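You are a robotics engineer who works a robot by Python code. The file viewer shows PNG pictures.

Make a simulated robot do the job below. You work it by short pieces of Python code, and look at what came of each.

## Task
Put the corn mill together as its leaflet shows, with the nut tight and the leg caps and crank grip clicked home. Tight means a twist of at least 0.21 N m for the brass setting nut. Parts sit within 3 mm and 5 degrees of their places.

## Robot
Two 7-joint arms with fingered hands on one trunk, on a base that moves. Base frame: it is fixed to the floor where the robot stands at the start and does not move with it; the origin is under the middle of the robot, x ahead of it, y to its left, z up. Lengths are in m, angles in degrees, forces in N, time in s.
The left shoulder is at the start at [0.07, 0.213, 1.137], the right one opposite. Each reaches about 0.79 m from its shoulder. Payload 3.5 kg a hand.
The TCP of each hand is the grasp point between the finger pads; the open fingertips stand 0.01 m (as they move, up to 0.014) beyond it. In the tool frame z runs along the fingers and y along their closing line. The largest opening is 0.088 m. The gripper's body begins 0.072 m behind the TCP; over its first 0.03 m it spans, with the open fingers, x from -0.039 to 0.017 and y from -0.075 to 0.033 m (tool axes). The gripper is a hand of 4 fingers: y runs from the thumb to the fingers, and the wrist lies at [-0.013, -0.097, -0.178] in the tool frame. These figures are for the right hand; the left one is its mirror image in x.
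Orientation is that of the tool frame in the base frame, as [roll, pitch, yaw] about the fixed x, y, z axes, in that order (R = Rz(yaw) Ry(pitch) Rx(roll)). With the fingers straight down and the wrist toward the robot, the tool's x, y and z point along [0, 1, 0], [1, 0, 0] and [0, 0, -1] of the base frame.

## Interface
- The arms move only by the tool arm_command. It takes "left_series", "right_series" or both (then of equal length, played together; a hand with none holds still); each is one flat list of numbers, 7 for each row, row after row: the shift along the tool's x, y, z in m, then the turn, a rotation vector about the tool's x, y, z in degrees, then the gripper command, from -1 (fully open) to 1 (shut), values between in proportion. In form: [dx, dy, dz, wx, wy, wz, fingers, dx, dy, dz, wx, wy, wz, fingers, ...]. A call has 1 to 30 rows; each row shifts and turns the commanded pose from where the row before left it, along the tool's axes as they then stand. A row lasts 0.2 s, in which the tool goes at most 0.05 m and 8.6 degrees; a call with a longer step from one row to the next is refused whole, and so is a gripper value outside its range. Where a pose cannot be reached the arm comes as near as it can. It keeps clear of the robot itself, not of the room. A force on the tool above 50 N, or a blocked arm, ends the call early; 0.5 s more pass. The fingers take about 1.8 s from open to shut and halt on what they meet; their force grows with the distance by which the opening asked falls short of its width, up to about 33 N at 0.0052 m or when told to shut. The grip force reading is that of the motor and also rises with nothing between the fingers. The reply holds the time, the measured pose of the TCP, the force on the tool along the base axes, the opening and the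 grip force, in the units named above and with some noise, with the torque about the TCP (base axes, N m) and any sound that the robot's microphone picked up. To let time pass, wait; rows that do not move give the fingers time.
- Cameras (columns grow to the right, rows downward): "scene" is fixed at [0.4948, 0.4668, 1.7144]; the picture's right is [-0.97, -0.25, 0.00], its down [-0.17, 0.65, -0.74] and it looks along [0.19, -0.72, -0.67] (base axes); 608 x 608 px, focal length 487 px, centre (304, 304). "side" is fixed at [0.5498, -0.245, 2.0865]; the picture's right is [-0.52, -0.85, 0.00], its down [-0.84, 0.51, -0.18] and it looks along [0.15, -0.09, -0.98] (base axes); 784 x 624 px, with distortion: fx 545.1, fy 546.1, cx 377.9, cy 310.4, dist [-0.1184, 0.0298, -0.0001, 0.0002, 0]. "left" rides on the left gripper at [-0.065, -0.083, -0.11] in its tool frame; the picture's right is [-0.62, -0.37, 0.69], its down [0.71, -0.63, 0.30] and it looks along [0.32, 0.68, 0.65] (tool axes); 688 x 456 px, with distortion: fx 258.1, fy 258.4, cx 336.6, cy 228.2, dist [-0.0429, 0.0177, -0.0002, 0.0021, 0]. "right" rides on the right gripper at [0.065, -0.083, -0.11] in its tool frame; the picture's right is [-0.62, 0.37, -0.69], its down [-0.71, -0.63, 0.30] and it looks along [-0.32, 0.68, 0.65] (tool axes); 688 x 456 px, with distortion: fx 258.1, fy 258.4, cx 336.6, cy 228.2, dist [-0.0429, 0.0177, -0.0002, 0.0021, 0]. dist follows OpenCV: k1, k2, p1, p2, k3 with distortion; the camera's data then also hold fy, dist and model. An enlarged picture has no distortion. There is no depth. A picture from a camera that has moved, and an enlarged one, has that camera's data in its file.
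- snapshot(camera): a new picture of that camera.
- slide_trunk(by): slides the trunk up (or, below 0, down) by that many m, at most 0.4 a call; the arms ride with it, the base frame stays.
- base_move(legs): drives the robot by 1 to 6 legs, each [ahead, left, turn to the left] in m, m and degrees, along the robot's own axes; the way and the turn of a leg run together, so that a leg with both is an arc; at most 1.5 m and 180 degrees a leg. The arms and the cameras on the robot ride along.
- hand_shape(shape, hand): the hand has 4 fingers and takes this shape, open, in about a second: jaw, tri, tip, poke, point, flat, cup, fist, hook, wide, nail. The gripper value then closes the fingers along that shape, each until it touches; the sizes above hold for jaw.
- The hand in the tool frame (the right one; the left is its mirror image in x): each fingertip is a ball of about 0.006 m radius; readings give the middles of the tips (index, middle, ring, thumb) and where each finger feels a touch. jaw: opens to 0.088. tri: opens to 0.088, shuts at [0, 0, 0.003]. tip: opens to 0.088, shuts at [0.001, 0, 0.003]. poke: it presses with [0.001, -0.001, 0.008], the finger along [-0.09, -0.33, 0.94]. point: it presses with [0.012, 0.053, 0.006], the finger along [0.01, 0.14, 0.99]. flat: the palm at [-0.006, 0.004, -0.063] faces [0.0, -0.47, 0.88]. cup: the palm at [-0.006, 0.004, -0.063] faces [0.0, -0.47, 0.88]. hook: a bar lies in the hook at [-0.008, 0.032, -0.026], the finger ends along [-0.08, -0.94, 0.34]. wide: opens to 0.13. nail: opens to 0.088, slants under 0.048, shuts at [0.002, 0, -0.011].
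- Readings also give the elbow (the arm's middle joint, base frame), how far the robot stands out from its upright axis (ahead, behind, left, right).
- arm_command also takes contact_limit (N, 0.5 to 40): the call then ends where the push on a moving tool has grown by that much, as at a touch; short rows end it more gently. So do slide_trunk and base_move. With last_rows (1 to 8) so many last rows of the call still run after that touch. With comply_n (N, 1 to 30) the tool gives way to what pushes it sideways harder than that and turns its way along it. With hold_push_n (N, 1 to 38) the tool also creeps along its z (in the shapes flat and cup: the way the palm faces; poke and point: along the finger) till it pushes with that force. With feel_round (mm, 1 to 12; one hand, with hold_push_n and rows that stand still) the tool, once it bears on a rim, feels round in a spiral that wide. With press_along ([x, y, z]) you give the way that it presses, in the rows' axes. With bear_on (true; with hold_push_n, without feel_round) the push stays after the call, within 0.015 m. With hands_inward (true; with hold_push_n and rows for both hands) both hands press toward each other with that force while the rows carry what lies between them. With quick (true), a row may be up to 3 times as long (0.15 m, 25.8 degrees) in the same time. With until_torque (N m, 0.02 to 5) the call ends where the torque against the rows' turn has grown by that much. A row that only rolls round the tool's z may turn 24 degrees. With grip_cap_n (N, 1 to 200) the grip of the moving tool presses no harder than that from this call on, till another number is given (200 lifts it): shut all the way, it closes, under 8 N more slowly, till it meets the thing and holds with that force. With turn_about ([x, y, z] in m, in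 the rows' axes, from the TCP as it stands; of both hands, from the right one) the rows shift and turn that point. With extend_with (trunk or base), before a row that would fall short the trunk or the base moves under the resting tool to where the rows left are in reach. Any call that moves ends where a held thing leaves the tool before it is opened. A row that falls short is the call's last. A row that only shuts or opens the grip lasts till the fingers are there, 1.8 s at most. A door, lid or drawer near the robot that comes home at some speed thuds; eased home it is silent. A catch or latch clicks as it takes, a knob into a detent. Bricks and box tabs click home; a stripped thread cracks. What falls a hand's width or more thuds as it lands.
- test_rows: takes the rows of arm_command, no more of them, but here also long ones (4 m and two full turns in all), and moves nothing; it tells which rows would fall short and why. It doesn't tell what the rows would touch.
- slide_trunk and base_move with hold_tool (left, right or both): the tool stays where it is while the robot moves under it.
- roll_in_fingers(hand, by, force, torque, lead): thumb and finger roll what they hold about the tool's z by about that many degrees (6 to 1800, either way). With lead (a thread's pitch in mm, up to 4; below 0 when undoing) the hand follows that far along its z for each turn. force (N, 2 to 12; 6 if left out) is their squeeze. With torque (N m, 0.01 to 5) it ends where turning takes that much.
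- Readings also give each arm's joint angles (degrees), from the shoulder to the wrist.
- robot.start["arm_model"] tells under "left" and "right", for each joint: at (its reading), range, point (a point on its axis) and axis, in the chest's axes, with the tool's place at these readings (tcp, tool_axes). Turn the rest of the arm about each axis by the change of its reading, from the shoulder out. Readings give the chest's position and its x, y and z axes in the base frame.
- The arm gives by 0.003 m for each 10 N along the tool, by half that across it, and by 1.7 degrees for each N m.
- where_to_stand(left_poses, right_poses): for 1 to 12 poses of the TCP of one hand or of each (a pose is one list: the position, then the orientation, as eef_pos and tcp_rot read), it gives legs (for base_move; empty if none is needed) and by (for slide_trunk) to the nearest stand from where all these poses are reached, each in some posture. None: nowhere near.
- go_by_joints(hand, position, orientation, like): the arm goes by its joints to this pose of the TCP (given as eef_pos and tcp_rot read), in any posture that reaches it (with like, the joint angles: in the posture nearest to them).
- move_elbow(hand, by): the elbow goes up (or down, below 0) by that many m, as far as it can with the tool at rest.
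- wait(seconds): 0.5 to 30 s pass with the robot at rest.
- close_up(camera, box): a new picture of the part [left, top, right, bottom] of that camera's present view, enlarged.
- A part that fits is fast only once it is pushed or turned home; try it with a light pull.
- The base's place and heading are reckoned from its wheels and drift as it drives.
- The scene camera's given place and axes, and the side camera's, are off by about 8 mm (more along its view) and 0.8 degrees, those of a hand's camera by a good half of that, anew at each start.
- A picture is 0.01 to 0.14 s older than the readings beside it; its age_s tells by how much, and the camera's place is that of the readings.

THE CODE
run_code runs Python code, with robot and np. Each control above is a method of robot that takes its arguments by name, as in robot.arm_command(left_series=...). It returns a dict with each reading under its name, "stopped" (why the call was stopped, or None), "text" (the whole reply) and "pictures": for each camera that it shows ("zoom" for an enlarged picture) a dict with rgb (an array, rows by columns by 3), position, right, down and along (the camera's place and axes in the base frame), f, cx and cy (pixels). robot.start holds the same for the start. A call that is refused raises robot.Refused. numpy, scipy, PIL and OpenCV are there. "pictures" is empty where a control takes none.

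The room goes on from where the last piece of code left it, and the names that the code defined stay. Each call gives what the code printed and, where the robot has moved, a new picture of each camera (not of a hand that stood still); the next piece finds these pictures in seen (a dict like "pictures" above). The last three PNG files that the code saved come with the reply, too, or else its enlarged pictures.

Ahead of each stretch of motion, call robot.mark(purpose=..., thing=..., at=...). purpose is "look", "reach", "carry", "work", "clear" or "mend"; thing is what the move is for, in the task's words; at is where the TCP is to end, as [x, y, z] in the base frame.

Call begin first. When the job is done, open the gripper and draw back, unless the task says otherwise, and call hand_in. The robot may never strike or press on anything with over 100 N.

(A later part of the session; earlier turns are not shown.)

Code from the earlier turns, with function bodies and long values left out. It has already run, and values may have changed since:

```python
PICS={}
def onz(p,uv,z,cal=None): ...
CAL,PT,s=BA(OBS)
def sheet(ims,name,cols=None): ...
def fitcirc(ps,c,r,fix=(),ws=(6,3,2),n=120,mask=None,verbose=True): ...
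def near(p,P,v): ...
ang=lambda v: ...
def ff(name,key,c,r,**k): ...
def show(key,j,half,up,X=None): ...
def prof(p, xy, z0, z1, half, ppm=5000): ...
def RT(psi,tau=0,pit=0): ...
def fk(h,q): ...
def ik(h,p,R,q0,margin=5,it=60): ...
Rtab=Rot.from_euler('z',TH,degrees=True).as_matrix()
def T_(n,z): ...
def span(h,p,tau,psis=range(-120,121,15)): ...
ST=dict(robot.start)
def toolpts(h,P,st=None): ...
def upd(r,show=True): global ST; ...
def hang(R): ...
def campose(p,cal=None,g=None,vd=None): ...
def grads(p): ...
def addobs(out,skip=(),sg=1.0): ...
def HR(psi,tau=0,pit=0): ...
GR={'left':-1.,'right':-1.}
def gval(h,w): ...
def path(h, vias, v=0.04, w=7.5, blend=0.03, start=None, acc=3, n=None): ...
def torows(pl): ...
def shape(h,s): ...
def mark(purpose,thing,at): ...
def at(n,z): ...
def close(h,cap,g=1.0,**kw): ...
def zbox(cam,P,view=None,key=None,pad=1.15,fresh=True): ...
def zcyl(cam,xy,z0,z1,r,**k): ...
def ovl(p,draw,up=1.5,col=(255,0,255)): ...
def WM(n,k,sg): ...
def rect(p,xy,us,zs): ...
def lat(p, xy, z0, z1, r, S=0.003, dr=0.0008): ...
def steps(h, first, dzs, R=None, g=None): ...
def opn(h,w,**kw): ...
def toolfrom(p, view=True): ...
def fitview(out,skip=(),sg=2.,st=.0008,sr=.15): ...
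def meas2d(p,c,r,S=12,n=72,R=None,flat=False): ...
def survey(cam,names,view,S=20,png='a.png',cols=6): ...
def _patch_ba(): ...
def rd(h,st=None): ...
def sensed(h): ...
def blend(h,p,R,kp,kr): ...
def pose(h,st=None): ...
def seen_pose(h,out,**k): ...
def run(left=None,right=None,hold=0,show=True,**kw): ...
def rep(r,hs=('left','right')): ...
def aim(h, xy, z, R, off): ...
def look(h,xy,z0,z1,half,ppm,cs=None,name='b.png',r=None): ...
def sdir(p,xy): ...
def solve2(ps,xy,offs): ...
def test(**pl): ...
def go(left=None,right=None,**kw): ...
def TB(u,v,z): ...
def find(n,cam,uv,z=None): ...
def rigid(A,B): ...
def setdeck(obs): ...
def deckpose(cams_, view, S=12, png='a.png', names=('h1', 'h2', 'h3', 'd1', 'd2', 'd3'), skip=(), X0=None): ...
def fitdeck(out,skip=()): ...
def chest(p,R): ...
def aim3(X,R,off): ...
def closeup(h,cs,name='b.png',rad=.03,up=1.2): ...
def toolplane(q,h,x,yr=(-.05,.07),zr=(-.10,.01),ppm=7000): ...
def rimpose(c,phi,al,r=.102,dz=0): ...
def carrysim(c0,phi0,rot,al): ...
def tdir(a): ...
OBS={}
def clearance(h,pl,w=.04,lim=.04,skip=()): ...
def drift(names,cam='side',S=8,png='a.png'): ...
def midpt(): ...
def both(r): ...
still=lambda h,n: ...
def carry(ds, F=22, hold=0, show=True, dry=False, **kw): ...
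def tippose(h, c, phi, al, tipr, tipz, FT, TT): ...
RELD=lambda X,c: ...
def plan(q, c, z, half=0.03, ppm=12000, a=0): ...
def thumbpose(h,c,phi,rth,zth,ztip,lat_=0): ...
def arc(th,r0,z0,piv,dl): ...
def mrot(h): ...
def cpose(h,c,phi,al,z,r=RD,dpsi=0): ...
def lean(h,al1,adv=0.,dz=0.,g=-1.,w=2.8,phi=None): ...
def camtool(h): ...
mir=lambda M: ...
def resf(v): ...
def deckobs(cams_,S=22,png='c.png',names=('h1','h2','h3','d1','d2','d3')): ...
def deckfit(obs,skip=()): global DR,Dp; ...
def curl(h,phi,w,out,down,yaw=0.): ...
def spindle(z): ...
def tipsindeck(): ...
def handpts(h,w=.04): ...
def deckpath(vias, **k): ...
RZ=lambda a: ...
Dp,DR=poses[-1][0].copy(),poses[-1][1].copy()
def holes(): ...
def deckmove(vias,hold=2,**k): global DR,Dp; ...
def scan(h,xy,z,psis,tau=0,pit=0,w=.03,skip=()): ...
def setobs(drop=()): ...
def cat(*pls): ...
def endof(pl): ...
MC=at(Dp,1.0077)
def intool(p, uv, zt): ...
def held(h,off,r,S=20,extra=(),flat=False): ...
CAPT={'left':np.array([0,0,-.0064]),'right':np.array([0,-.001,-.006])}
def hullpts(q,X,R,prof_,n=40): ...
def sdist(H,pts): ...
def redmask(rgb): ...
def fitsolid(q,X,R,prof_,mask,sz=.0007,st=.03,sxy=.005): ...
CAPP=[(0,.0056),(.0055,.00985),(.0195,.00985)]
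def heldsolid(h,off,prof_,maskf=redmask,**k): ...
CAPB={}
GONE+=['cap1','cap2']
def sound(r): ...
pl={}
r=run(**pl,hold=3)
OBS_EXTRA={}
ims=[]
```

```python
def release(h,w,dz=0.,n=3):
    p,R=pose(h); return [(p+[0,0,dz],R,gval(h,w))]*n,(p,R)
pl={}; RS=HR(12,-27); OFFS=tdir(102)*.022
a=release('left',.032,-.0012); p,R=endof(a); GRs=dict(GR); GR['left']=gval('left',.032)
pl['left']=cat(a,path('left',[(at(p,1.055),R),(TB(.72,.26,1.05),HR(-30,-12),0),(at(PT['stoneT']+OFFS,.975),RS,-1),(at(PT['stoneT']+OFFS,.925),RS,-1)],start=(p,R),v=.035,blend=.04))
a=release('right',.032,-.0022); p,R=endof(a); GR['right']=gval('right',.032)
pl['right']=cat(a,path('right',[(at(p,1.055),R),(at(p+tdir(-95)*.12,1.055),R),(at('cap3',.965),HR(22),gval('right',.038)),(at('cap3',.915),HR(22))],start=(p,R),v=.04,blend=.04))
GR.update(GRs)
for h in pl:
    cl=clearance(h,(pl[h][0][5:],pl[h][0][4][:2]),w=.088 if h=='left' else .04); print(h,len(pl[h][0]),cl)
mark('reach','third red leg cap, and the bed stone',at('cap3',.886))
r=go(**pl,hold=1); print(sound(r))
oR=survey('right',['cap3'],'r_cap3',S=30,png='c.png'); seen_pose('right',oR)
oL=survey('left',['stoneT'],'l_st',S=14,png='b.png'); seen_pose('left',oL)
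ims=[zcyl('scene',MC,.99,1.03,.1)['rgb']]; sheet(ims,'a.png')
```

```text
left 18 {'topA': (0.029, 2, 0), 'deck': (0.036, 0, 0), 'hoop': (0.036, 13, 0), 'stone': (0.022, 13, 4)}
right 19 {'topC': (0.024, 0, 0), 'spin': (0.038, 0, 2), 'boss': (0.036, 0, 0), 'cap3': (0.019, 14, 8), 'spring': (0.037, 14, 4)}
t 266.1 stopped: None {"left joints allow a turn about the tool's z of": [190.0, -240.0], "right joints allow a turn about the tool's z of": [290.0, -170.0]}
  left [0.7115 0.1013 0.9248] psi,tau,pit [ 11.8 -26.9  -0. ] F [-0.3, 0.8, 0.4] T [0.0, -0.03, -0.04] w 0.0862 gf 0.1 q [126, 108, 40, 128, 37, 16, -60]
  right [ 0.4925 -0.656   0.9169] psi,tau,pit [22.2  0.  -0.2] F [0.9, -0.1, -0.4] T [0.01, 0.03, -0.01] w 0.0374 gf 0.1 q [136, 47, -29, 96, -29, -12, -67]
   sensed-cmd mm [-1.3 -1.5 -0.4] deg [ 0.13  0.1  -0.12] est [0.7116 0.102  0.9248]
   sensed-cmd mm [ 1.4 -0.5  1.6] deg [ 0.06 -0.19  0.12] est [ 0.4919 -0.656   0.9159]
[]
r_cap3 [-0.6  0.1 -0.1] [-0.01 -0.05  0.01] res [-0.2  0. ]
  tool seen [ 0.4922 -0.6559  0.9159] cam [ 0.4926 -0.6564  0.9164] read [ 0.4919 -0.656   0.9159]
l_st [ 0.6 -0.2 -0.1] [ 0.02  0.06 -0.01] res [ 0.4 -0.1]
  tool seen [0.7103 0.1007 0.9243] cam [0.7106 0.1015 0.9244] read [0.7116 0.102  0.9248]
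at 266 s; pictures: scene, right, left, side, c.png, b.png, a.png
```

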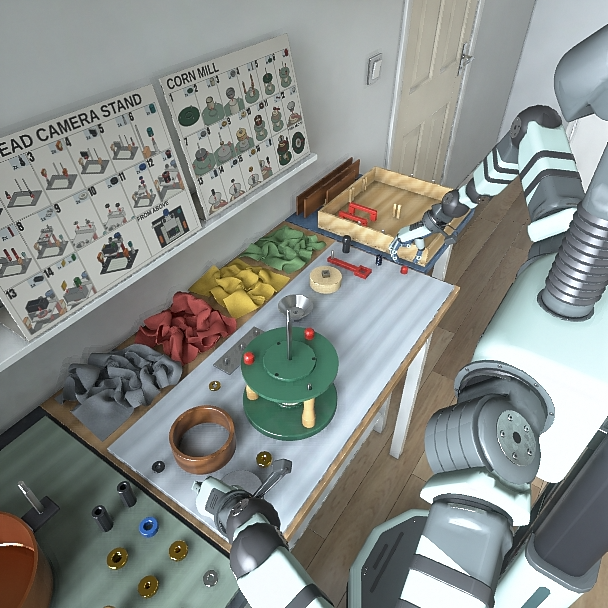

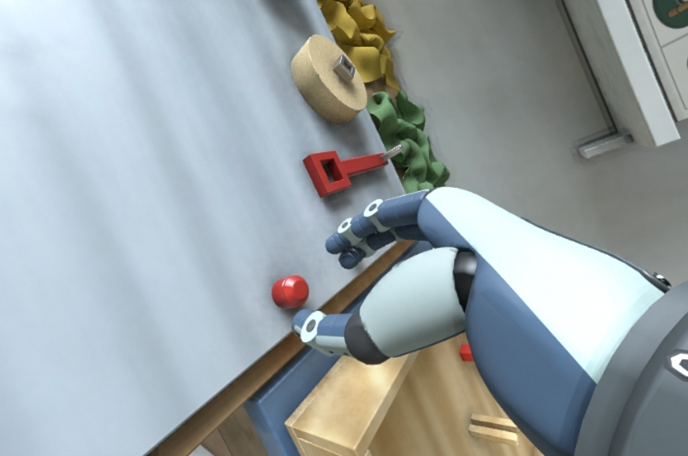

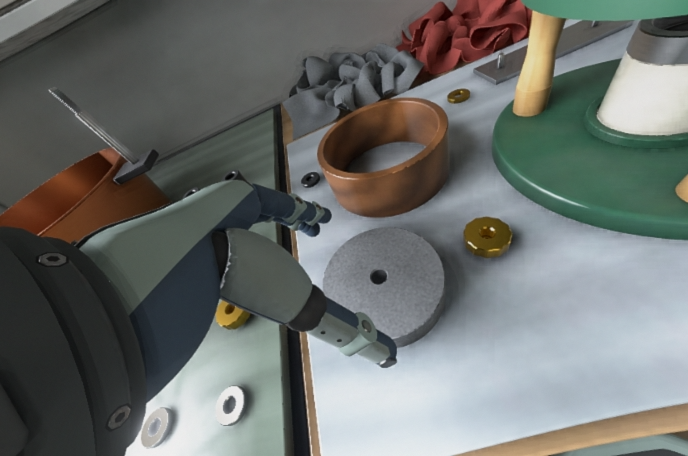

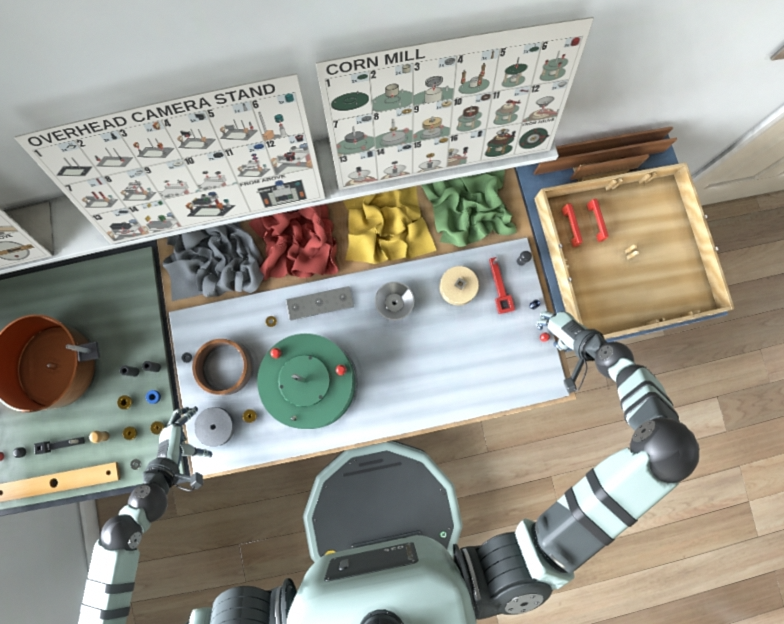

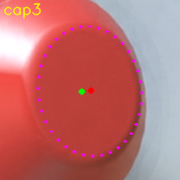

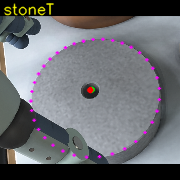

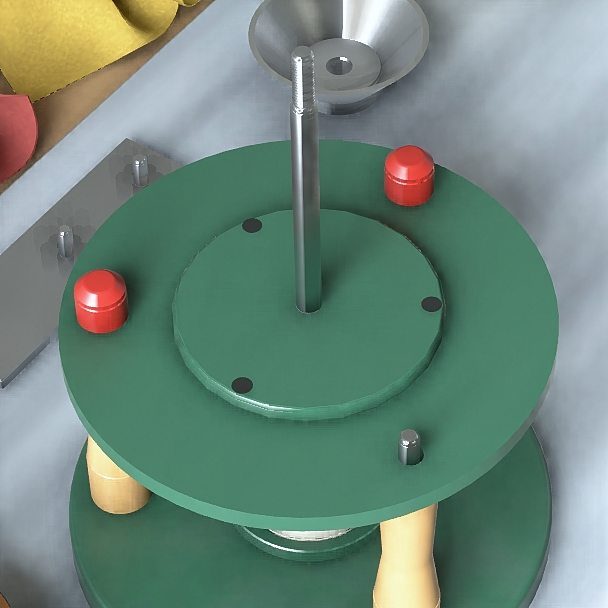

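```python
MID=np.array([0,-.0004,.0025])
pl={'right':path('right',[(at('cap3',.8853),HR(22),gval('right',.034))],v=.008,acc=2),'left':path('left',[(aim3(at(PT['stoneT']+OFFS*.9,.8858),RS,MID),RS)],v=.009,acc=2)}
r=go(**pl,hold=1)
oR=survey('right',['cap3'],'r_cap3b',S=30,png='c.png'); seen_pose('right',oR)
p,R=pose('right'); t=at('cap3',.8853); print('corr',(t-p)*1000); assert np.linalg.norm(t-p)<.004
r=run(right=([(t,R,gval('right',.028)),(t,R,1.)],(p,R)),grip_cap_n=12); print(r['right_fingertips'])
CAPT['right'],CAPB['right'],im=heldsolid('right',np.array([0,0,-.0062]),CAPP); sheet([im],'a.png')
oL=survey('left',['stoneT'],'l_st2',S=14,png='b.png'); seen_pose('left',oL)
```

```text
t 268.2 stopped: None {"left joints allow a turn about the tool's z of": [200.0, -250.0], "right joints allow a turn about the tool's z of": [300.0, -170.0]}
  left [0.713  0.102  0.8887] psi,tau,pit [ 11.8 -26.8  -0. ] F [-0.3, 0.5, 0.4] T [0.0, 0.0, 0.04] w 0.0862 gf 0.1 q [126, 105, 28, 124, 25, 16, -65]
  right [ 0.4903 -0.6542  0.8872] psi,tau,pit [22.2  0.  -0.2] F [0.5, -0.2, 0.8] T [0.02, -0.01, 0.01] w 0.0339 gf 0.0 q [130, 50, -25, 94, -30, -10, -69]
   sensed-cmd mm [ 1.   0.4 -0.2] deg [ 0.15  0.08 -0.16] est [0.7129 0.1019 0.888 ]
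   sensed-cmd mm [-0.5  0.9  1.3] deg [ 0.05 -0.16  0.09] est [ 0.491  -0.6554  0.8857]
r_cap3b [-0.5  0.4 -0.1] [-0.04 -0.04  0.01] res [-0.1  0.1]
  tool seen [ 0.4904 -0.6554  0.8855] cam [ 0.491  -0.6554  0.886 ] read [ 0.491  -0.6554  0.8857]
corr [ 0.6404 -0.2956 -0.2272]
t 269.9 stopped: None {'right_touch': [[0.0043, 0.0082, 0.0033], [-0.0053, 0.008, 0.0039], None, [-0.0006, -0.0101, 0.0022]], "right joints allow a turn about the tool's z of": [300.0, -170.0]}
  right [ 0.4908 -0.6543  0.8868] psi,tau,pit [22.2  0.  -0.2] F [0.2, 0.2, -0.3] T [0.0, 0.01, -0.01] w 0.014 gf 8.2 q [129, 50, -24, 93, -30, -10, -69]
   sensed-cmd mm [-0.4  0.5  0.6] deg [ 0.01 -0.14  0.09] est [ 0.491  -0.6555  0.8855]
[[0.0069, 0.0105, 0.0029], [-0.0076, 0.011, 0.0034], [-0.0211, -0.0053, -0.0467], [0.0005, -0.014, 0.0028]]
right top [-0.2 -0.4 -6.6] bottom [-0.5 -0.8 12.9] tilt [ 1.  -0.7] fit 0.47
l_st2 [ 0.4 -0.2 -0. ] [ 0.02  0.03 -0.  ] res [ 0.2 -0.1]
  tool seen [0.7142 0.1018 0.887 ] cam [0.7143 0.1023 0.887 ] read [0.7129 0.1019 0.888 ]
at 270 s; pictures: scene, right, left, side, c.png, a.png, b.png
```

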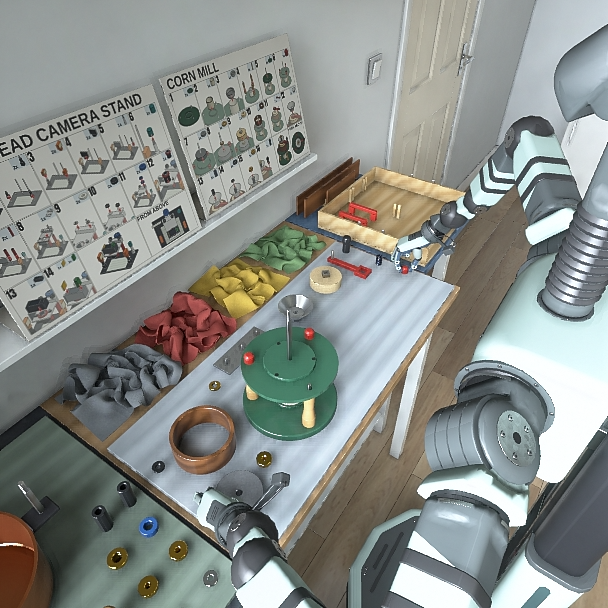

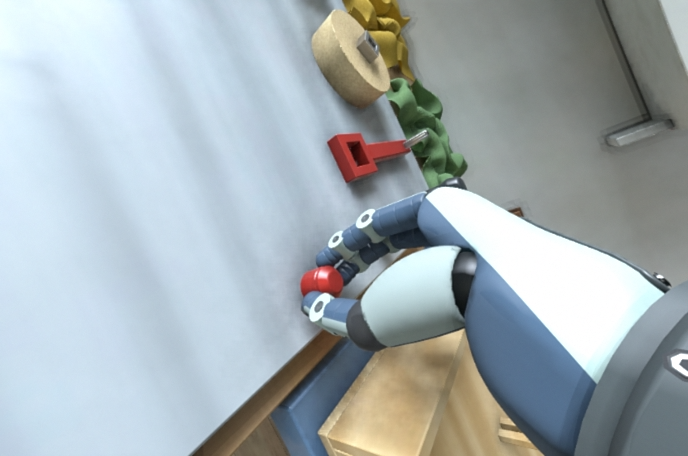

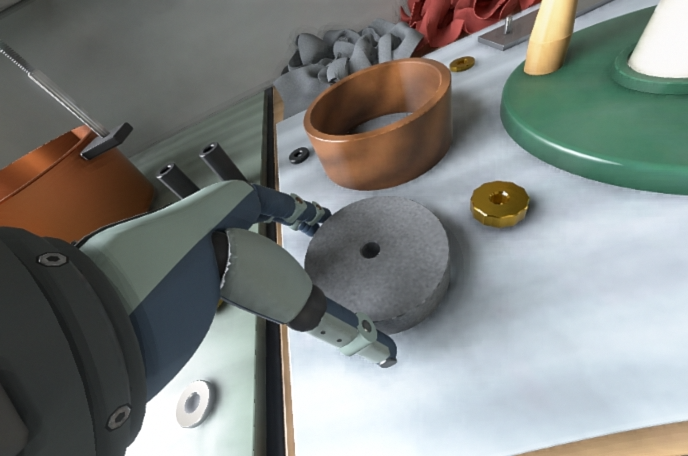

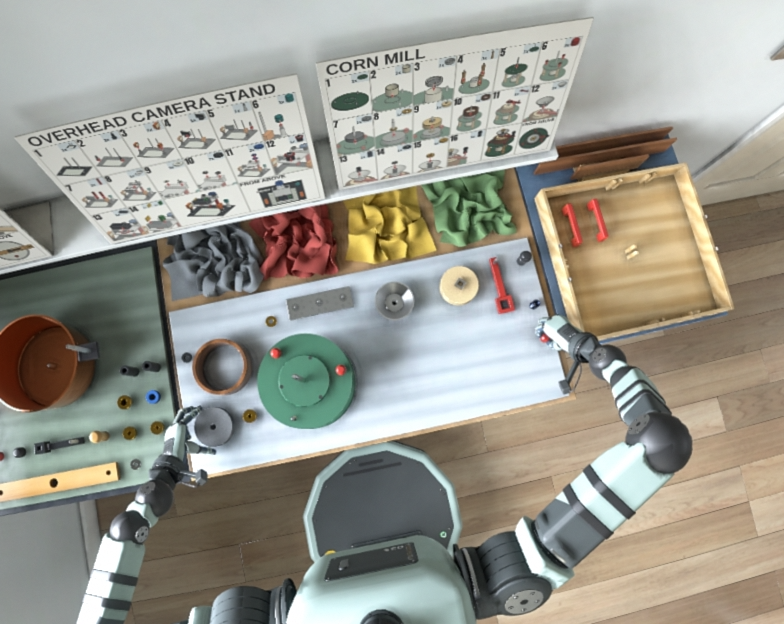

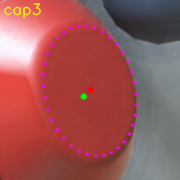

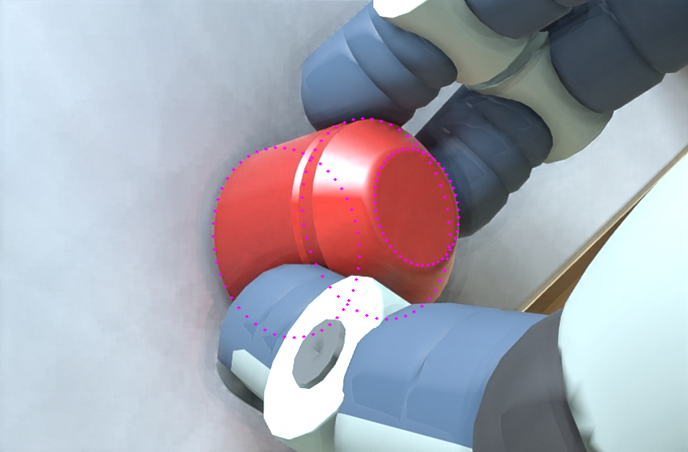

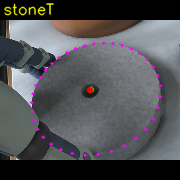

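```python
GONE+=['cap3']; setobs(); pl={}
p,R=pose('right'); RB=HR(50)
pl['right']=path('right',[(at(p,.96),R),(TB(.635,-.10,1.06),HR(40)),(aim('right',PT['topB']+tdir(200)*.004,1.055,RB,CAPB['right']),RB),(aim('right',PT['topB'],1.0255,RB,CAPB['right']),RB)],v=.04,blend=.05)
cl=clearance('right',pl['right'],w=.02,skip=('topB',)); print(len(pl['right'][0]),cl); assert min(v[0] for v in cl.values())>.012
pl['left']=path('left',[(aim3(at('stoneT',.8852),RS,MID),RS)],v=.004,acc=2)
mark('carry','third red leg cap',pl['right'][0][-1][0])
r=go(**pl,hold=2); print(r.get('left_touch'))
ims=[]
for c in('right','left','scene'):
    try: q=zcyl(c,PT['topB'],1.0,1.03,.012); PICS['topB'+c]=q; ims.append(prof(q,at('topB',0),.992,1.04,.022,9000))
    except Exception as e: print(c,e)
sheet(ims,'a.png',3)
CAPT['right'],CAPB['right'],im=heldsolid('right',CAPT['right'],CAPP); p,R=pose('right'); print(((p+R@CAPB['right']-PT['topB'])*1000).round(1))
```

```text
19 {'spring': (0.035, 0, 6), 'spin': (0.023, 17, 13), 'deck': (0.019, 19, 0), 'boss': (0.02, 19, 4)}
t 275.0 stopped: None {'left_mean force': [1.08, 0.05, 0.83], 'left_touch': [[-0.0062, 0.0433, -0.0035], None, None, None], 'right_mean force': [-0.21, -0.06, -0.26], 'right_touch': [[0.0054, 0.008, 0.0027], [-0.006, 0.0084, 0.0038], None, [-0.0015, -0.0086, 0.0015]], "left joints allow a turn about the tool's z of": [200.0, -240.0], "right joints allow a turn about the tool's z of": [10.0, -120.0]}
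  left [0.7102 0.0843 0.8888] psi,tau,pit [ 11.75 -26.9    0.09] F [1.2, 0.2, -0.2] T [-0.02, -0.01, 0.0] w 0.0822 gf 0.0 q [128, 100, 23, 126, 21, 20, -62]
  right [ 0.6281 -0.094   1.0242] psi,tau,pit [49.9  0.   0.2] F [0.4, -0.4, -0.3] T [0.04, 0.02, -0.03] w 0.0132 gf 11.8 q [144, -11, 47, 118, 12, 9, -14]
   sensed-cmd mm [0.8 2.7 0.6] deg [ 0.06  0.11 -0.17] est [0.7102 0.0829 0.8876]
   sensed-cmd mm [ 1.9  1.2 -1.7] deg [-0.07  0.24 -0.16] est [ 0.628  -0.0945  1.0246]
[[-0.0062, 0.0433, -0.0035], None, None, None]
right top [-1.3  0.5 -7.2] bottom [-1.4  0.1 12.3] tilt [ 1.3 -0.5] fit 0.49
[2.2 0.3 4.6]
at 275 s; pictures: scene, right, left, side, a.png
```

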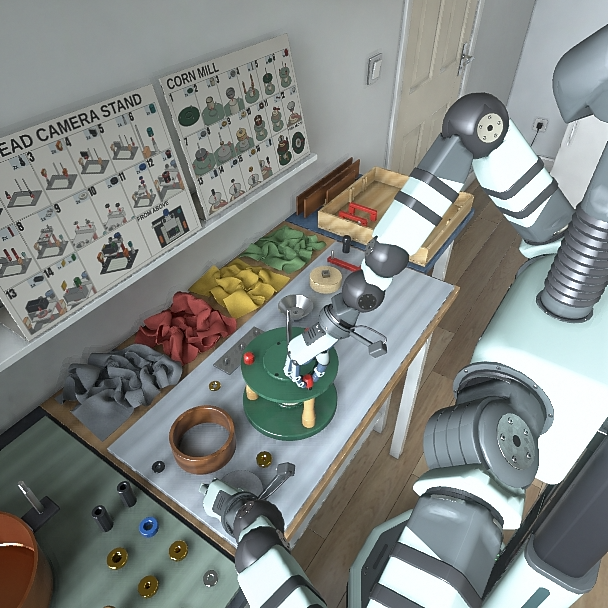

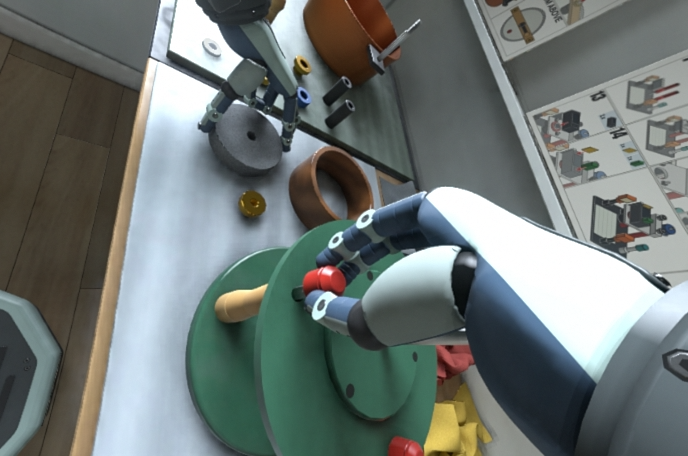

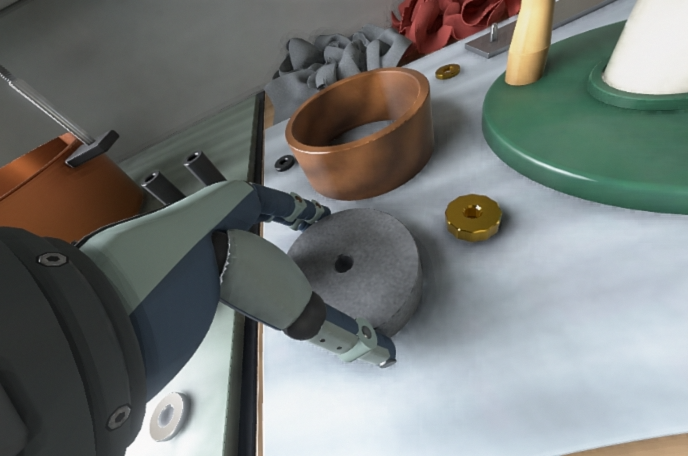

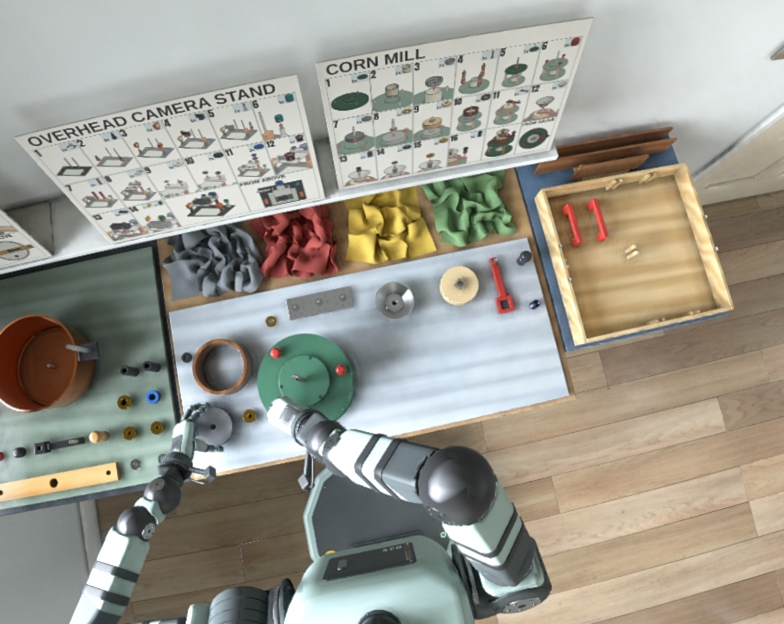

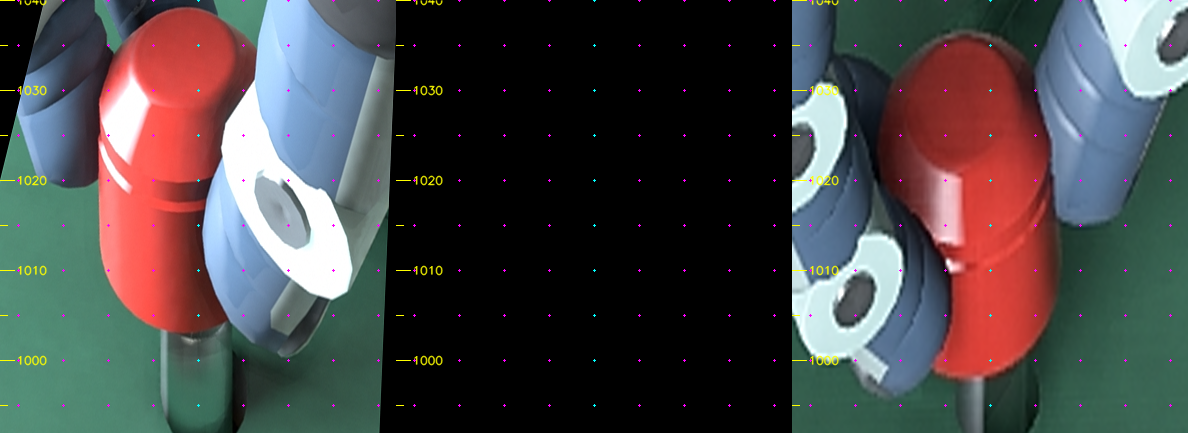

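```python
dB=solve2([PICS['topBright'],PICS['topBscene']],PT['topB'],[-.9,-2.3]); assert np.linalg.norm(dB-[.0022,.0003,0])<.0015
p,R=pose('right'); pl=steps('right',p-dB-[0,0,.0015],[.002]*9)
mark('work','third red leg cap (press onto the pin)',pl[0][-1][0])
r=go(right=pl,contact_limit=5); print(sound(r))
if 'snap' in str(sound(r)):
    p,R=pose('right'); up=.0018; r=run(right=steps('right',p+[0,0,up],[-up]),hold=3); print(r['right_mean force'],sound(r))
q=zcyl('scene',MC,.99,1.03,.1); sheet([q['rgb']],'a.png')
print(ST['left_fingertips']); oL=survey('left',['stoneT'],'l_st3',S=14,png='b.png'); print(onz(PICS[oL['stoneT'][0]],oL['stoneT'][1],.894),PT['stoneT'])
```

```text
offset mm [2.25 0.48]
t 277.7 stopped: stopped in row 10 (right hand): the force on the tool changed by as much as was asked; the commanded pose now lies on the row's line, as far along as the tool got {'right_touch': [[0.0046, 0.0085, 0.0019], [-0.0053, 0.0088, 0.0055], None, [-0.0008, -0.0085, 0.0016]], "right joints allow a turn about the tool's z of": [0.0, -120.0], 'heard': 'snap'}
  right [ 0.626  -0.096   1.0079] psi,tau,pit [49.9  0.   0.1] F [0.1, 0.9, 0.5] T [0.05, -0.05, -0.03] w 0.0132 gf 12.8 q [142, -12, 46, 119, 12, 12, -14]
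   sensed-cmd mm [ 0.4 -1.   2.8] deg [ 0.08  0.05 -0.1 ] est [ 0.6259 -0.0955  1.0078]
['heard: snap']
t 279.4 stopped: None {'right_mean force': [1.29, 0.14, -3.78], 'right_touch': [[0.0051, 0.0075, 0.0016], [-0.0051, 0.0093, 0.0061], None, [-0.0007, -0.0091, 0.0008]], "right joints allow a turn about the tool's z of": [0.0, -120.0]}
  right [ 0.6254 -0.0958  1.0101] psi,tau,pit [49.9  0.   0.2] F [1.1, -0.1, -3.9] T [0.08, -0.07, 0.06] w 0.0131 gf 11.9 q [142, -12, 46, 119, 12, 12, -14]
   sensed-cmd mm [-0.  -0.8 -1.9] deg [-0.1   0.05 -0.08] est [ 0.6259 -0.0957  1.0109]
[1.29, 0.14, -3.78] []
[[-0.0077, 0.0506, 0.0023], [0.0067, 0.0512, 0.0032], [0.0201, -0.0066, -0.047], [-0.0012, -0.0507, 0.0015]]
[0.7103 0.0822 0.894 ] [0.7094 0.0811 0.894 ]
at 281 s; pictures: scene, right, side, a.png, b.png
```

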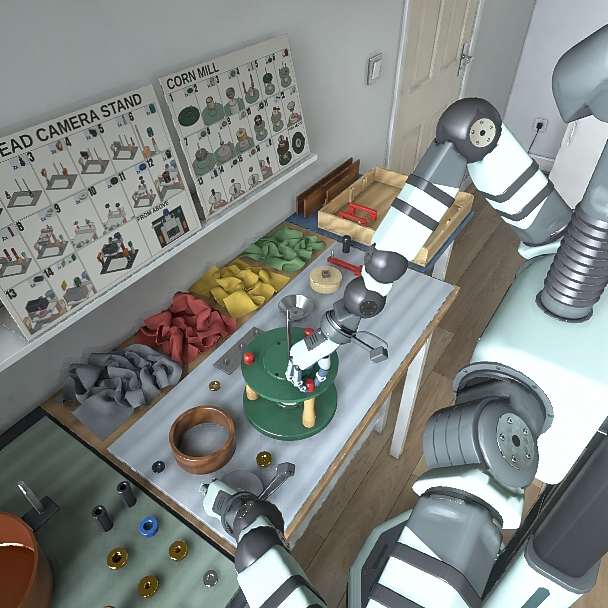

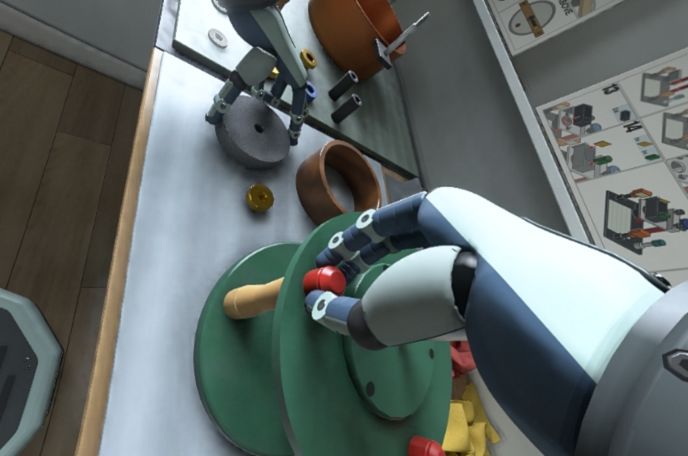

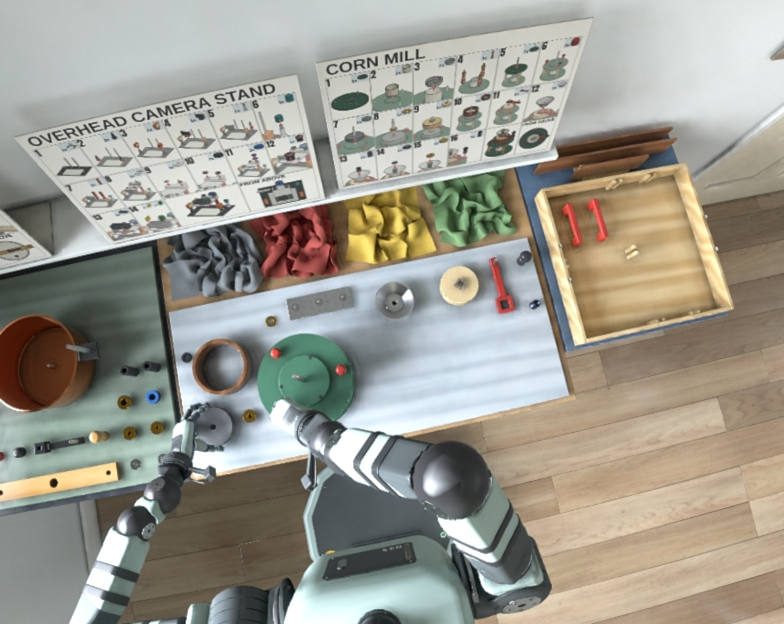

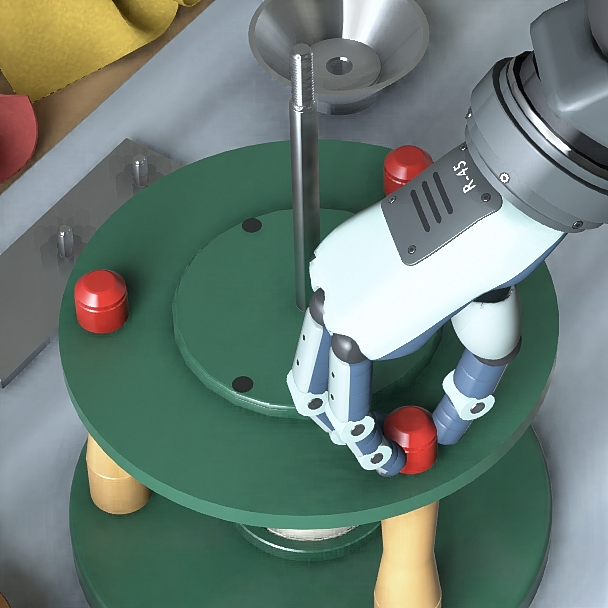

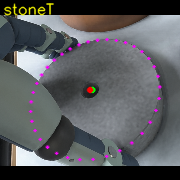

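```python
CRK=PT['crankpin'][:2]+.1006*np.array([np.cos(np.radians(160.5)),np.sin(np.radians(160.5))])
_setobs2=setobs
def setobs(drop=()):
    _setobs2(drop)
    if 'crank' not in GONE:
        OBS['crankpin']=(PT['crankpin'][:2],.005,.912); OBS['crank']=(CRK,.028,.885)
    if 'nut' not in GONE: OBS['nut']=(PT['nut'][:2],.015,.885)
    OBS.update(OBS_EXTRA)
setobs()
RU=HR(16,27); OFFU=tdir(16-90)*.022
a=release('right',.032,-.003); p,R=endof(a); GRs=dict(GR); GR['right']=gval('right',.032)
pl=cat(a,path('right',[(at(p+tdir(190)*.006,1.055),R),(TB(.61,-.04,1.06),HR(45,5)),(at(PT['runnerT']+OFFU,.99),RU,-1),(at(PT['runnerT']+OFFU,.935),RU,-1)],start=(p,R),v=.04,blend=.04)); GR.update(GRs)
print(len(pl[0]),clearance('right',(pl[0][4:],pl[0][3][:2]),w=.06,skip=('topB',)),clearance('right',(pl[0][-2:],pl[0][-3][:2]),w=.088))
mark('clear','third red leg cap',pl[0][-1][0])
r=go(right=pl,hold=1); print(sound(r))
mark('reach','grey bed stone',pose('left')[0])
r=close('left',24); print(r.get('left_touch'))
o=deckobs(['side','scene'],S=10,names=('d1','d2','d3'),png='c.png'); deckfit(o)
r1=drift(['spin'],'side',S=8,png='b.png')
q=zcyl('scene',MC,.87,1.14,.1); sheet([q['rgb']],'a.png')
```

```text
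21 {'spin': (0.025, 2, 13), 'deck': (0.013, 0, 4), 'boss': (0.019, 0, 4), 'runner': (0.01, 17, 4)} {'runner': (0.015, 2, 4)}
t 287.7 stopped: None {"right joints allow a turn about the tool's z of": [110.0, -30.0]}
  right [ 0.6913 -0.5744  0.9376] psi,tau,pit [16.1 26.8 -0. ] F [0.2, 0.4, 0.4] T [0.0, 0.01, 0.0] w 0.0836 gf 0.0 q [106, 43, 23, 64, -14, -35, -37]
   sensed-cmd mm [-0.6  0.1  1.4] deg [-0.13  0.12  0.08] est [ 0.6917 -0.5739  0.9358]
[]
t 289.1 stopped: None {'left_mean force': [-0.68, 0.24, 0.52], 'left_touch': [[-0.008, 0.0439, -0.0011], [0.0067, 0.0427, 0.0029], None, [-0.0002, -0.0404, -0.0047]], "left joints allow a turn about the tool's z of": [200.0, -240.0]}
  left [0.7099 0.0839 0.8889] psi,tau,pit [ 11.75 -26.9    0.09] F [-1.9, 0.9, 1.0] T [0.01, -0.01, -0.05] w 0.0761 gf 23.7 q [128, 101, 24, 126, 21, 20, -62]
   tips [[-0.0079, 0.044, 0.0027], [0.0071, 0.0441, 0.0034], [0.0198, -0.0059, -0.0478], [0.0006, -0.0456, 0.0019]]
[[-0.008, 0.0439, -0.0011], [0.0067, 0.0427, 0.0029], None, [-0.0002, -0.0404, -0.0047]]
deck [ 0.6802 -0.1526  0.9871] h1 at 14.15 lean along/across [0.19 0.08] outliers [] rms 0.55
spin [ 0.3 -0.4];
at 289 s; pictures: scene, right, left, side, c.png, b.png, a.png
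```

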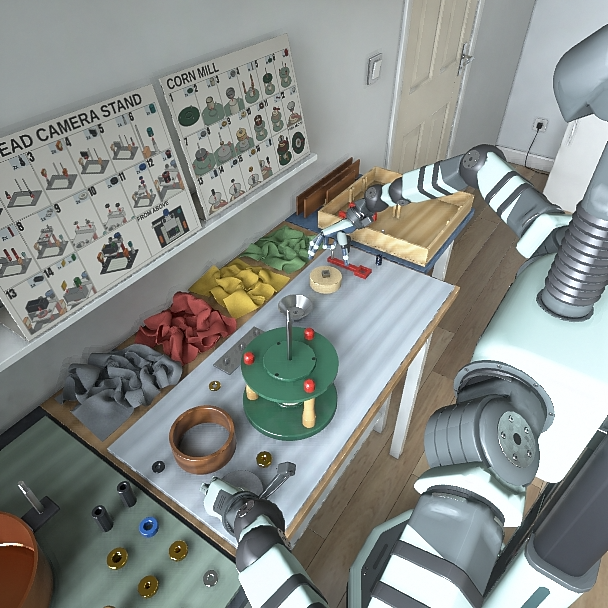

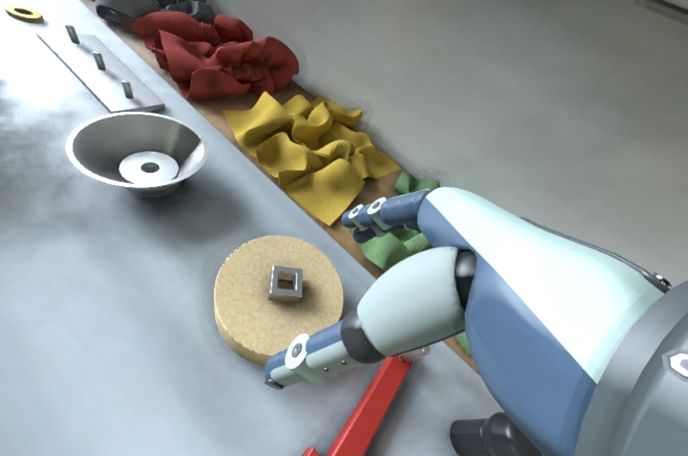

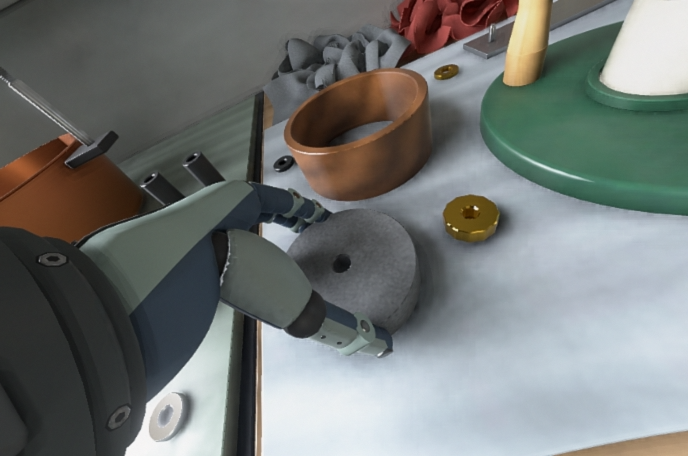

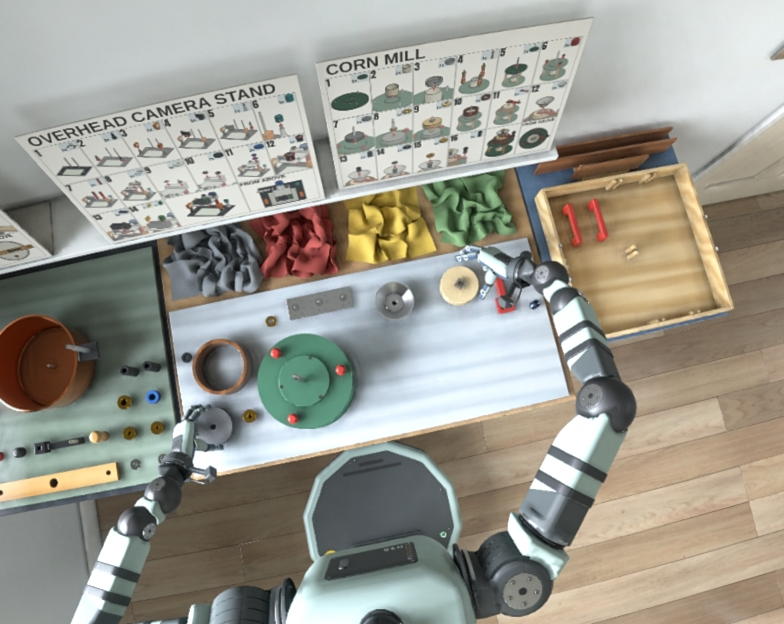

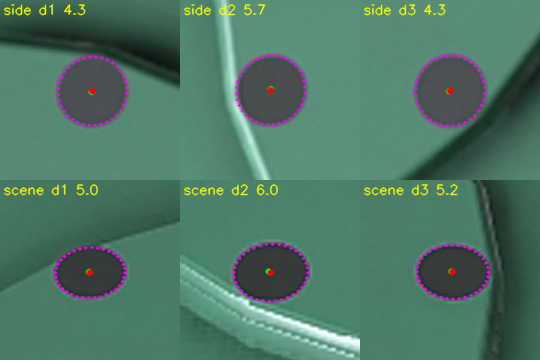

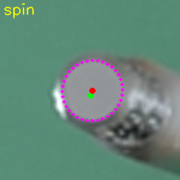

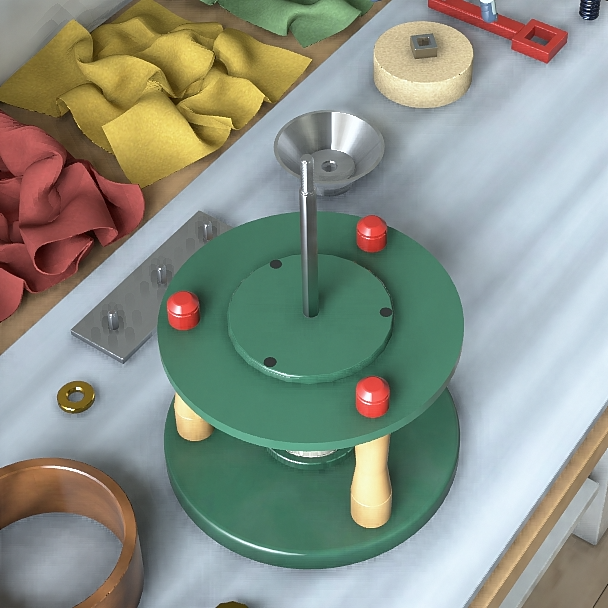

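```python
SP=(PT['spin']+r1['spin'])/2; SP[2]=1.1325; SB=at(Dp,1.0022); print(SP,SB)
OBJ={}
def grab(h,X):
    # the held part's reference point and upright axes in the tool frame, as picked up
    p,R=pose(h); OBJ[h]=(R.T@(np.array(X)-p),R.T.copy()); print('in tool',(OBJ[h][0]*1000).round(1))
def objpose(h,X,yaw=0.):
    # tool pose that stands the held part upright with its reference point at X, turned by yaw from how it lay
    lp,lR=OBJ[h]; R=RZ(yaw)@lR.T; return np.array(X)-R@lp,R
oL=survey('left',['stoneT'],'l_st4',S=14,png=None); q=PICS[oL['stoneT'][0]]; t,Rt=toolfrom(q,False); Xs=onz(dict(q,view=None),oL['stoneT'][1],.894+t[2]-pose('left')[0][2]); grab('left',Xs-t+pose('left')[0])
GONE+=['stone']; setobs(); u_=at(PT['stoneT']-SP,0); u_/=np.linalg.norm(u_); YS=-57
pl=path('left',[objpose('left',at('stoneT',1.03),-10),objpose('left',at(SP+u_*.10,1.185),-45),objpose('left',at(SP,1.182),YS),objpose('left',at(SP,1.161),YS)],v=.035,blend=.05,acc=4)
lp=OBJ['left'][0]; print(len(pl[0]),clearance('left',pl,w=.08),[(round(float(np.linalg.norm((p+R@lp-SP)[:2])),3),round(float((p+R@lp)[2]-.022),3)) for p,R,g in pl[0]])
mark('carry','grey bed stone',pl[0][-1][0])
r=go(left=pl,hold=3); print(r['left_mean force'],r['left_fingertips'],r.get('left_touch'))
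ims=[zcyl(c,SP,1.12,1.165,.05,key='st_'+c)['rgb'] for c in('side','scene','left')]; sheet(ims,'a.png',2)
```

```text
[ 0.6803 -0.1522  1.1325] [ 0.6802 -0.1526  1.0022]
in tool [-4.9  0.1 -4.7]
16 {'hoop': (0.023, 2, 0), 'spin': (0.037, 16, 4)} [(0.235, 0.881), (0.235, 0.898), (0.235, 0.924), (0.235, 0.959), (0.231, 0.993), (0.217, 1.025), (0.197, 1.052), (0.174, 1.078), (0.151, 1.104), (0.128, 1.13), (0.102, 1.152), (0.069, 1.161), (0.034, 1.161), (0.008, 1.16), (0.0, 1.148), (0.0, 1.139)]
t 293.9 stopped: None {'left_mean force': [-0.25, -0.03, -3.17], 'left_touch': [[-0.007, 0.0441, -0.0011], [0.0073, 0.0434, 0.0031], None, [0.0004, -0.0416, -0.0045]], "left joints allow a turn about the tool's z of": [130.0, -120.0]}
  left [ 0.6806 -0.1519  1.1554] psi,tau,pit [-45.25 -27.     0.09] F [-0.2, 0.1, -3.0] T [0.02, 0.02, -0.03] w 0.0771 gf 23.2 q [129, 48, 66, 110, 37, -31, -44]
   sensed-cmd mm [-1.3  0.   1.3] deg [ 0.06  0.11 -0.15] est [ 0.6816 -0.1512  1.1553]
[-0.25, -0.03, -3.17] [[-0.0073, 0.0452, 0.0033], [0.0074, 0.0449, 0.0044], [0.0211, -0.0028, -0.0557], [0.0, -0.0455, 0.0024]] [[-0.007, 0.0441, -0.0011], [0.0073, 0.0434, 0.0031], None, [0.0004, -0.0416, -0.0045]]
at 294 s; pictures: scene, left, side, a.png
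```

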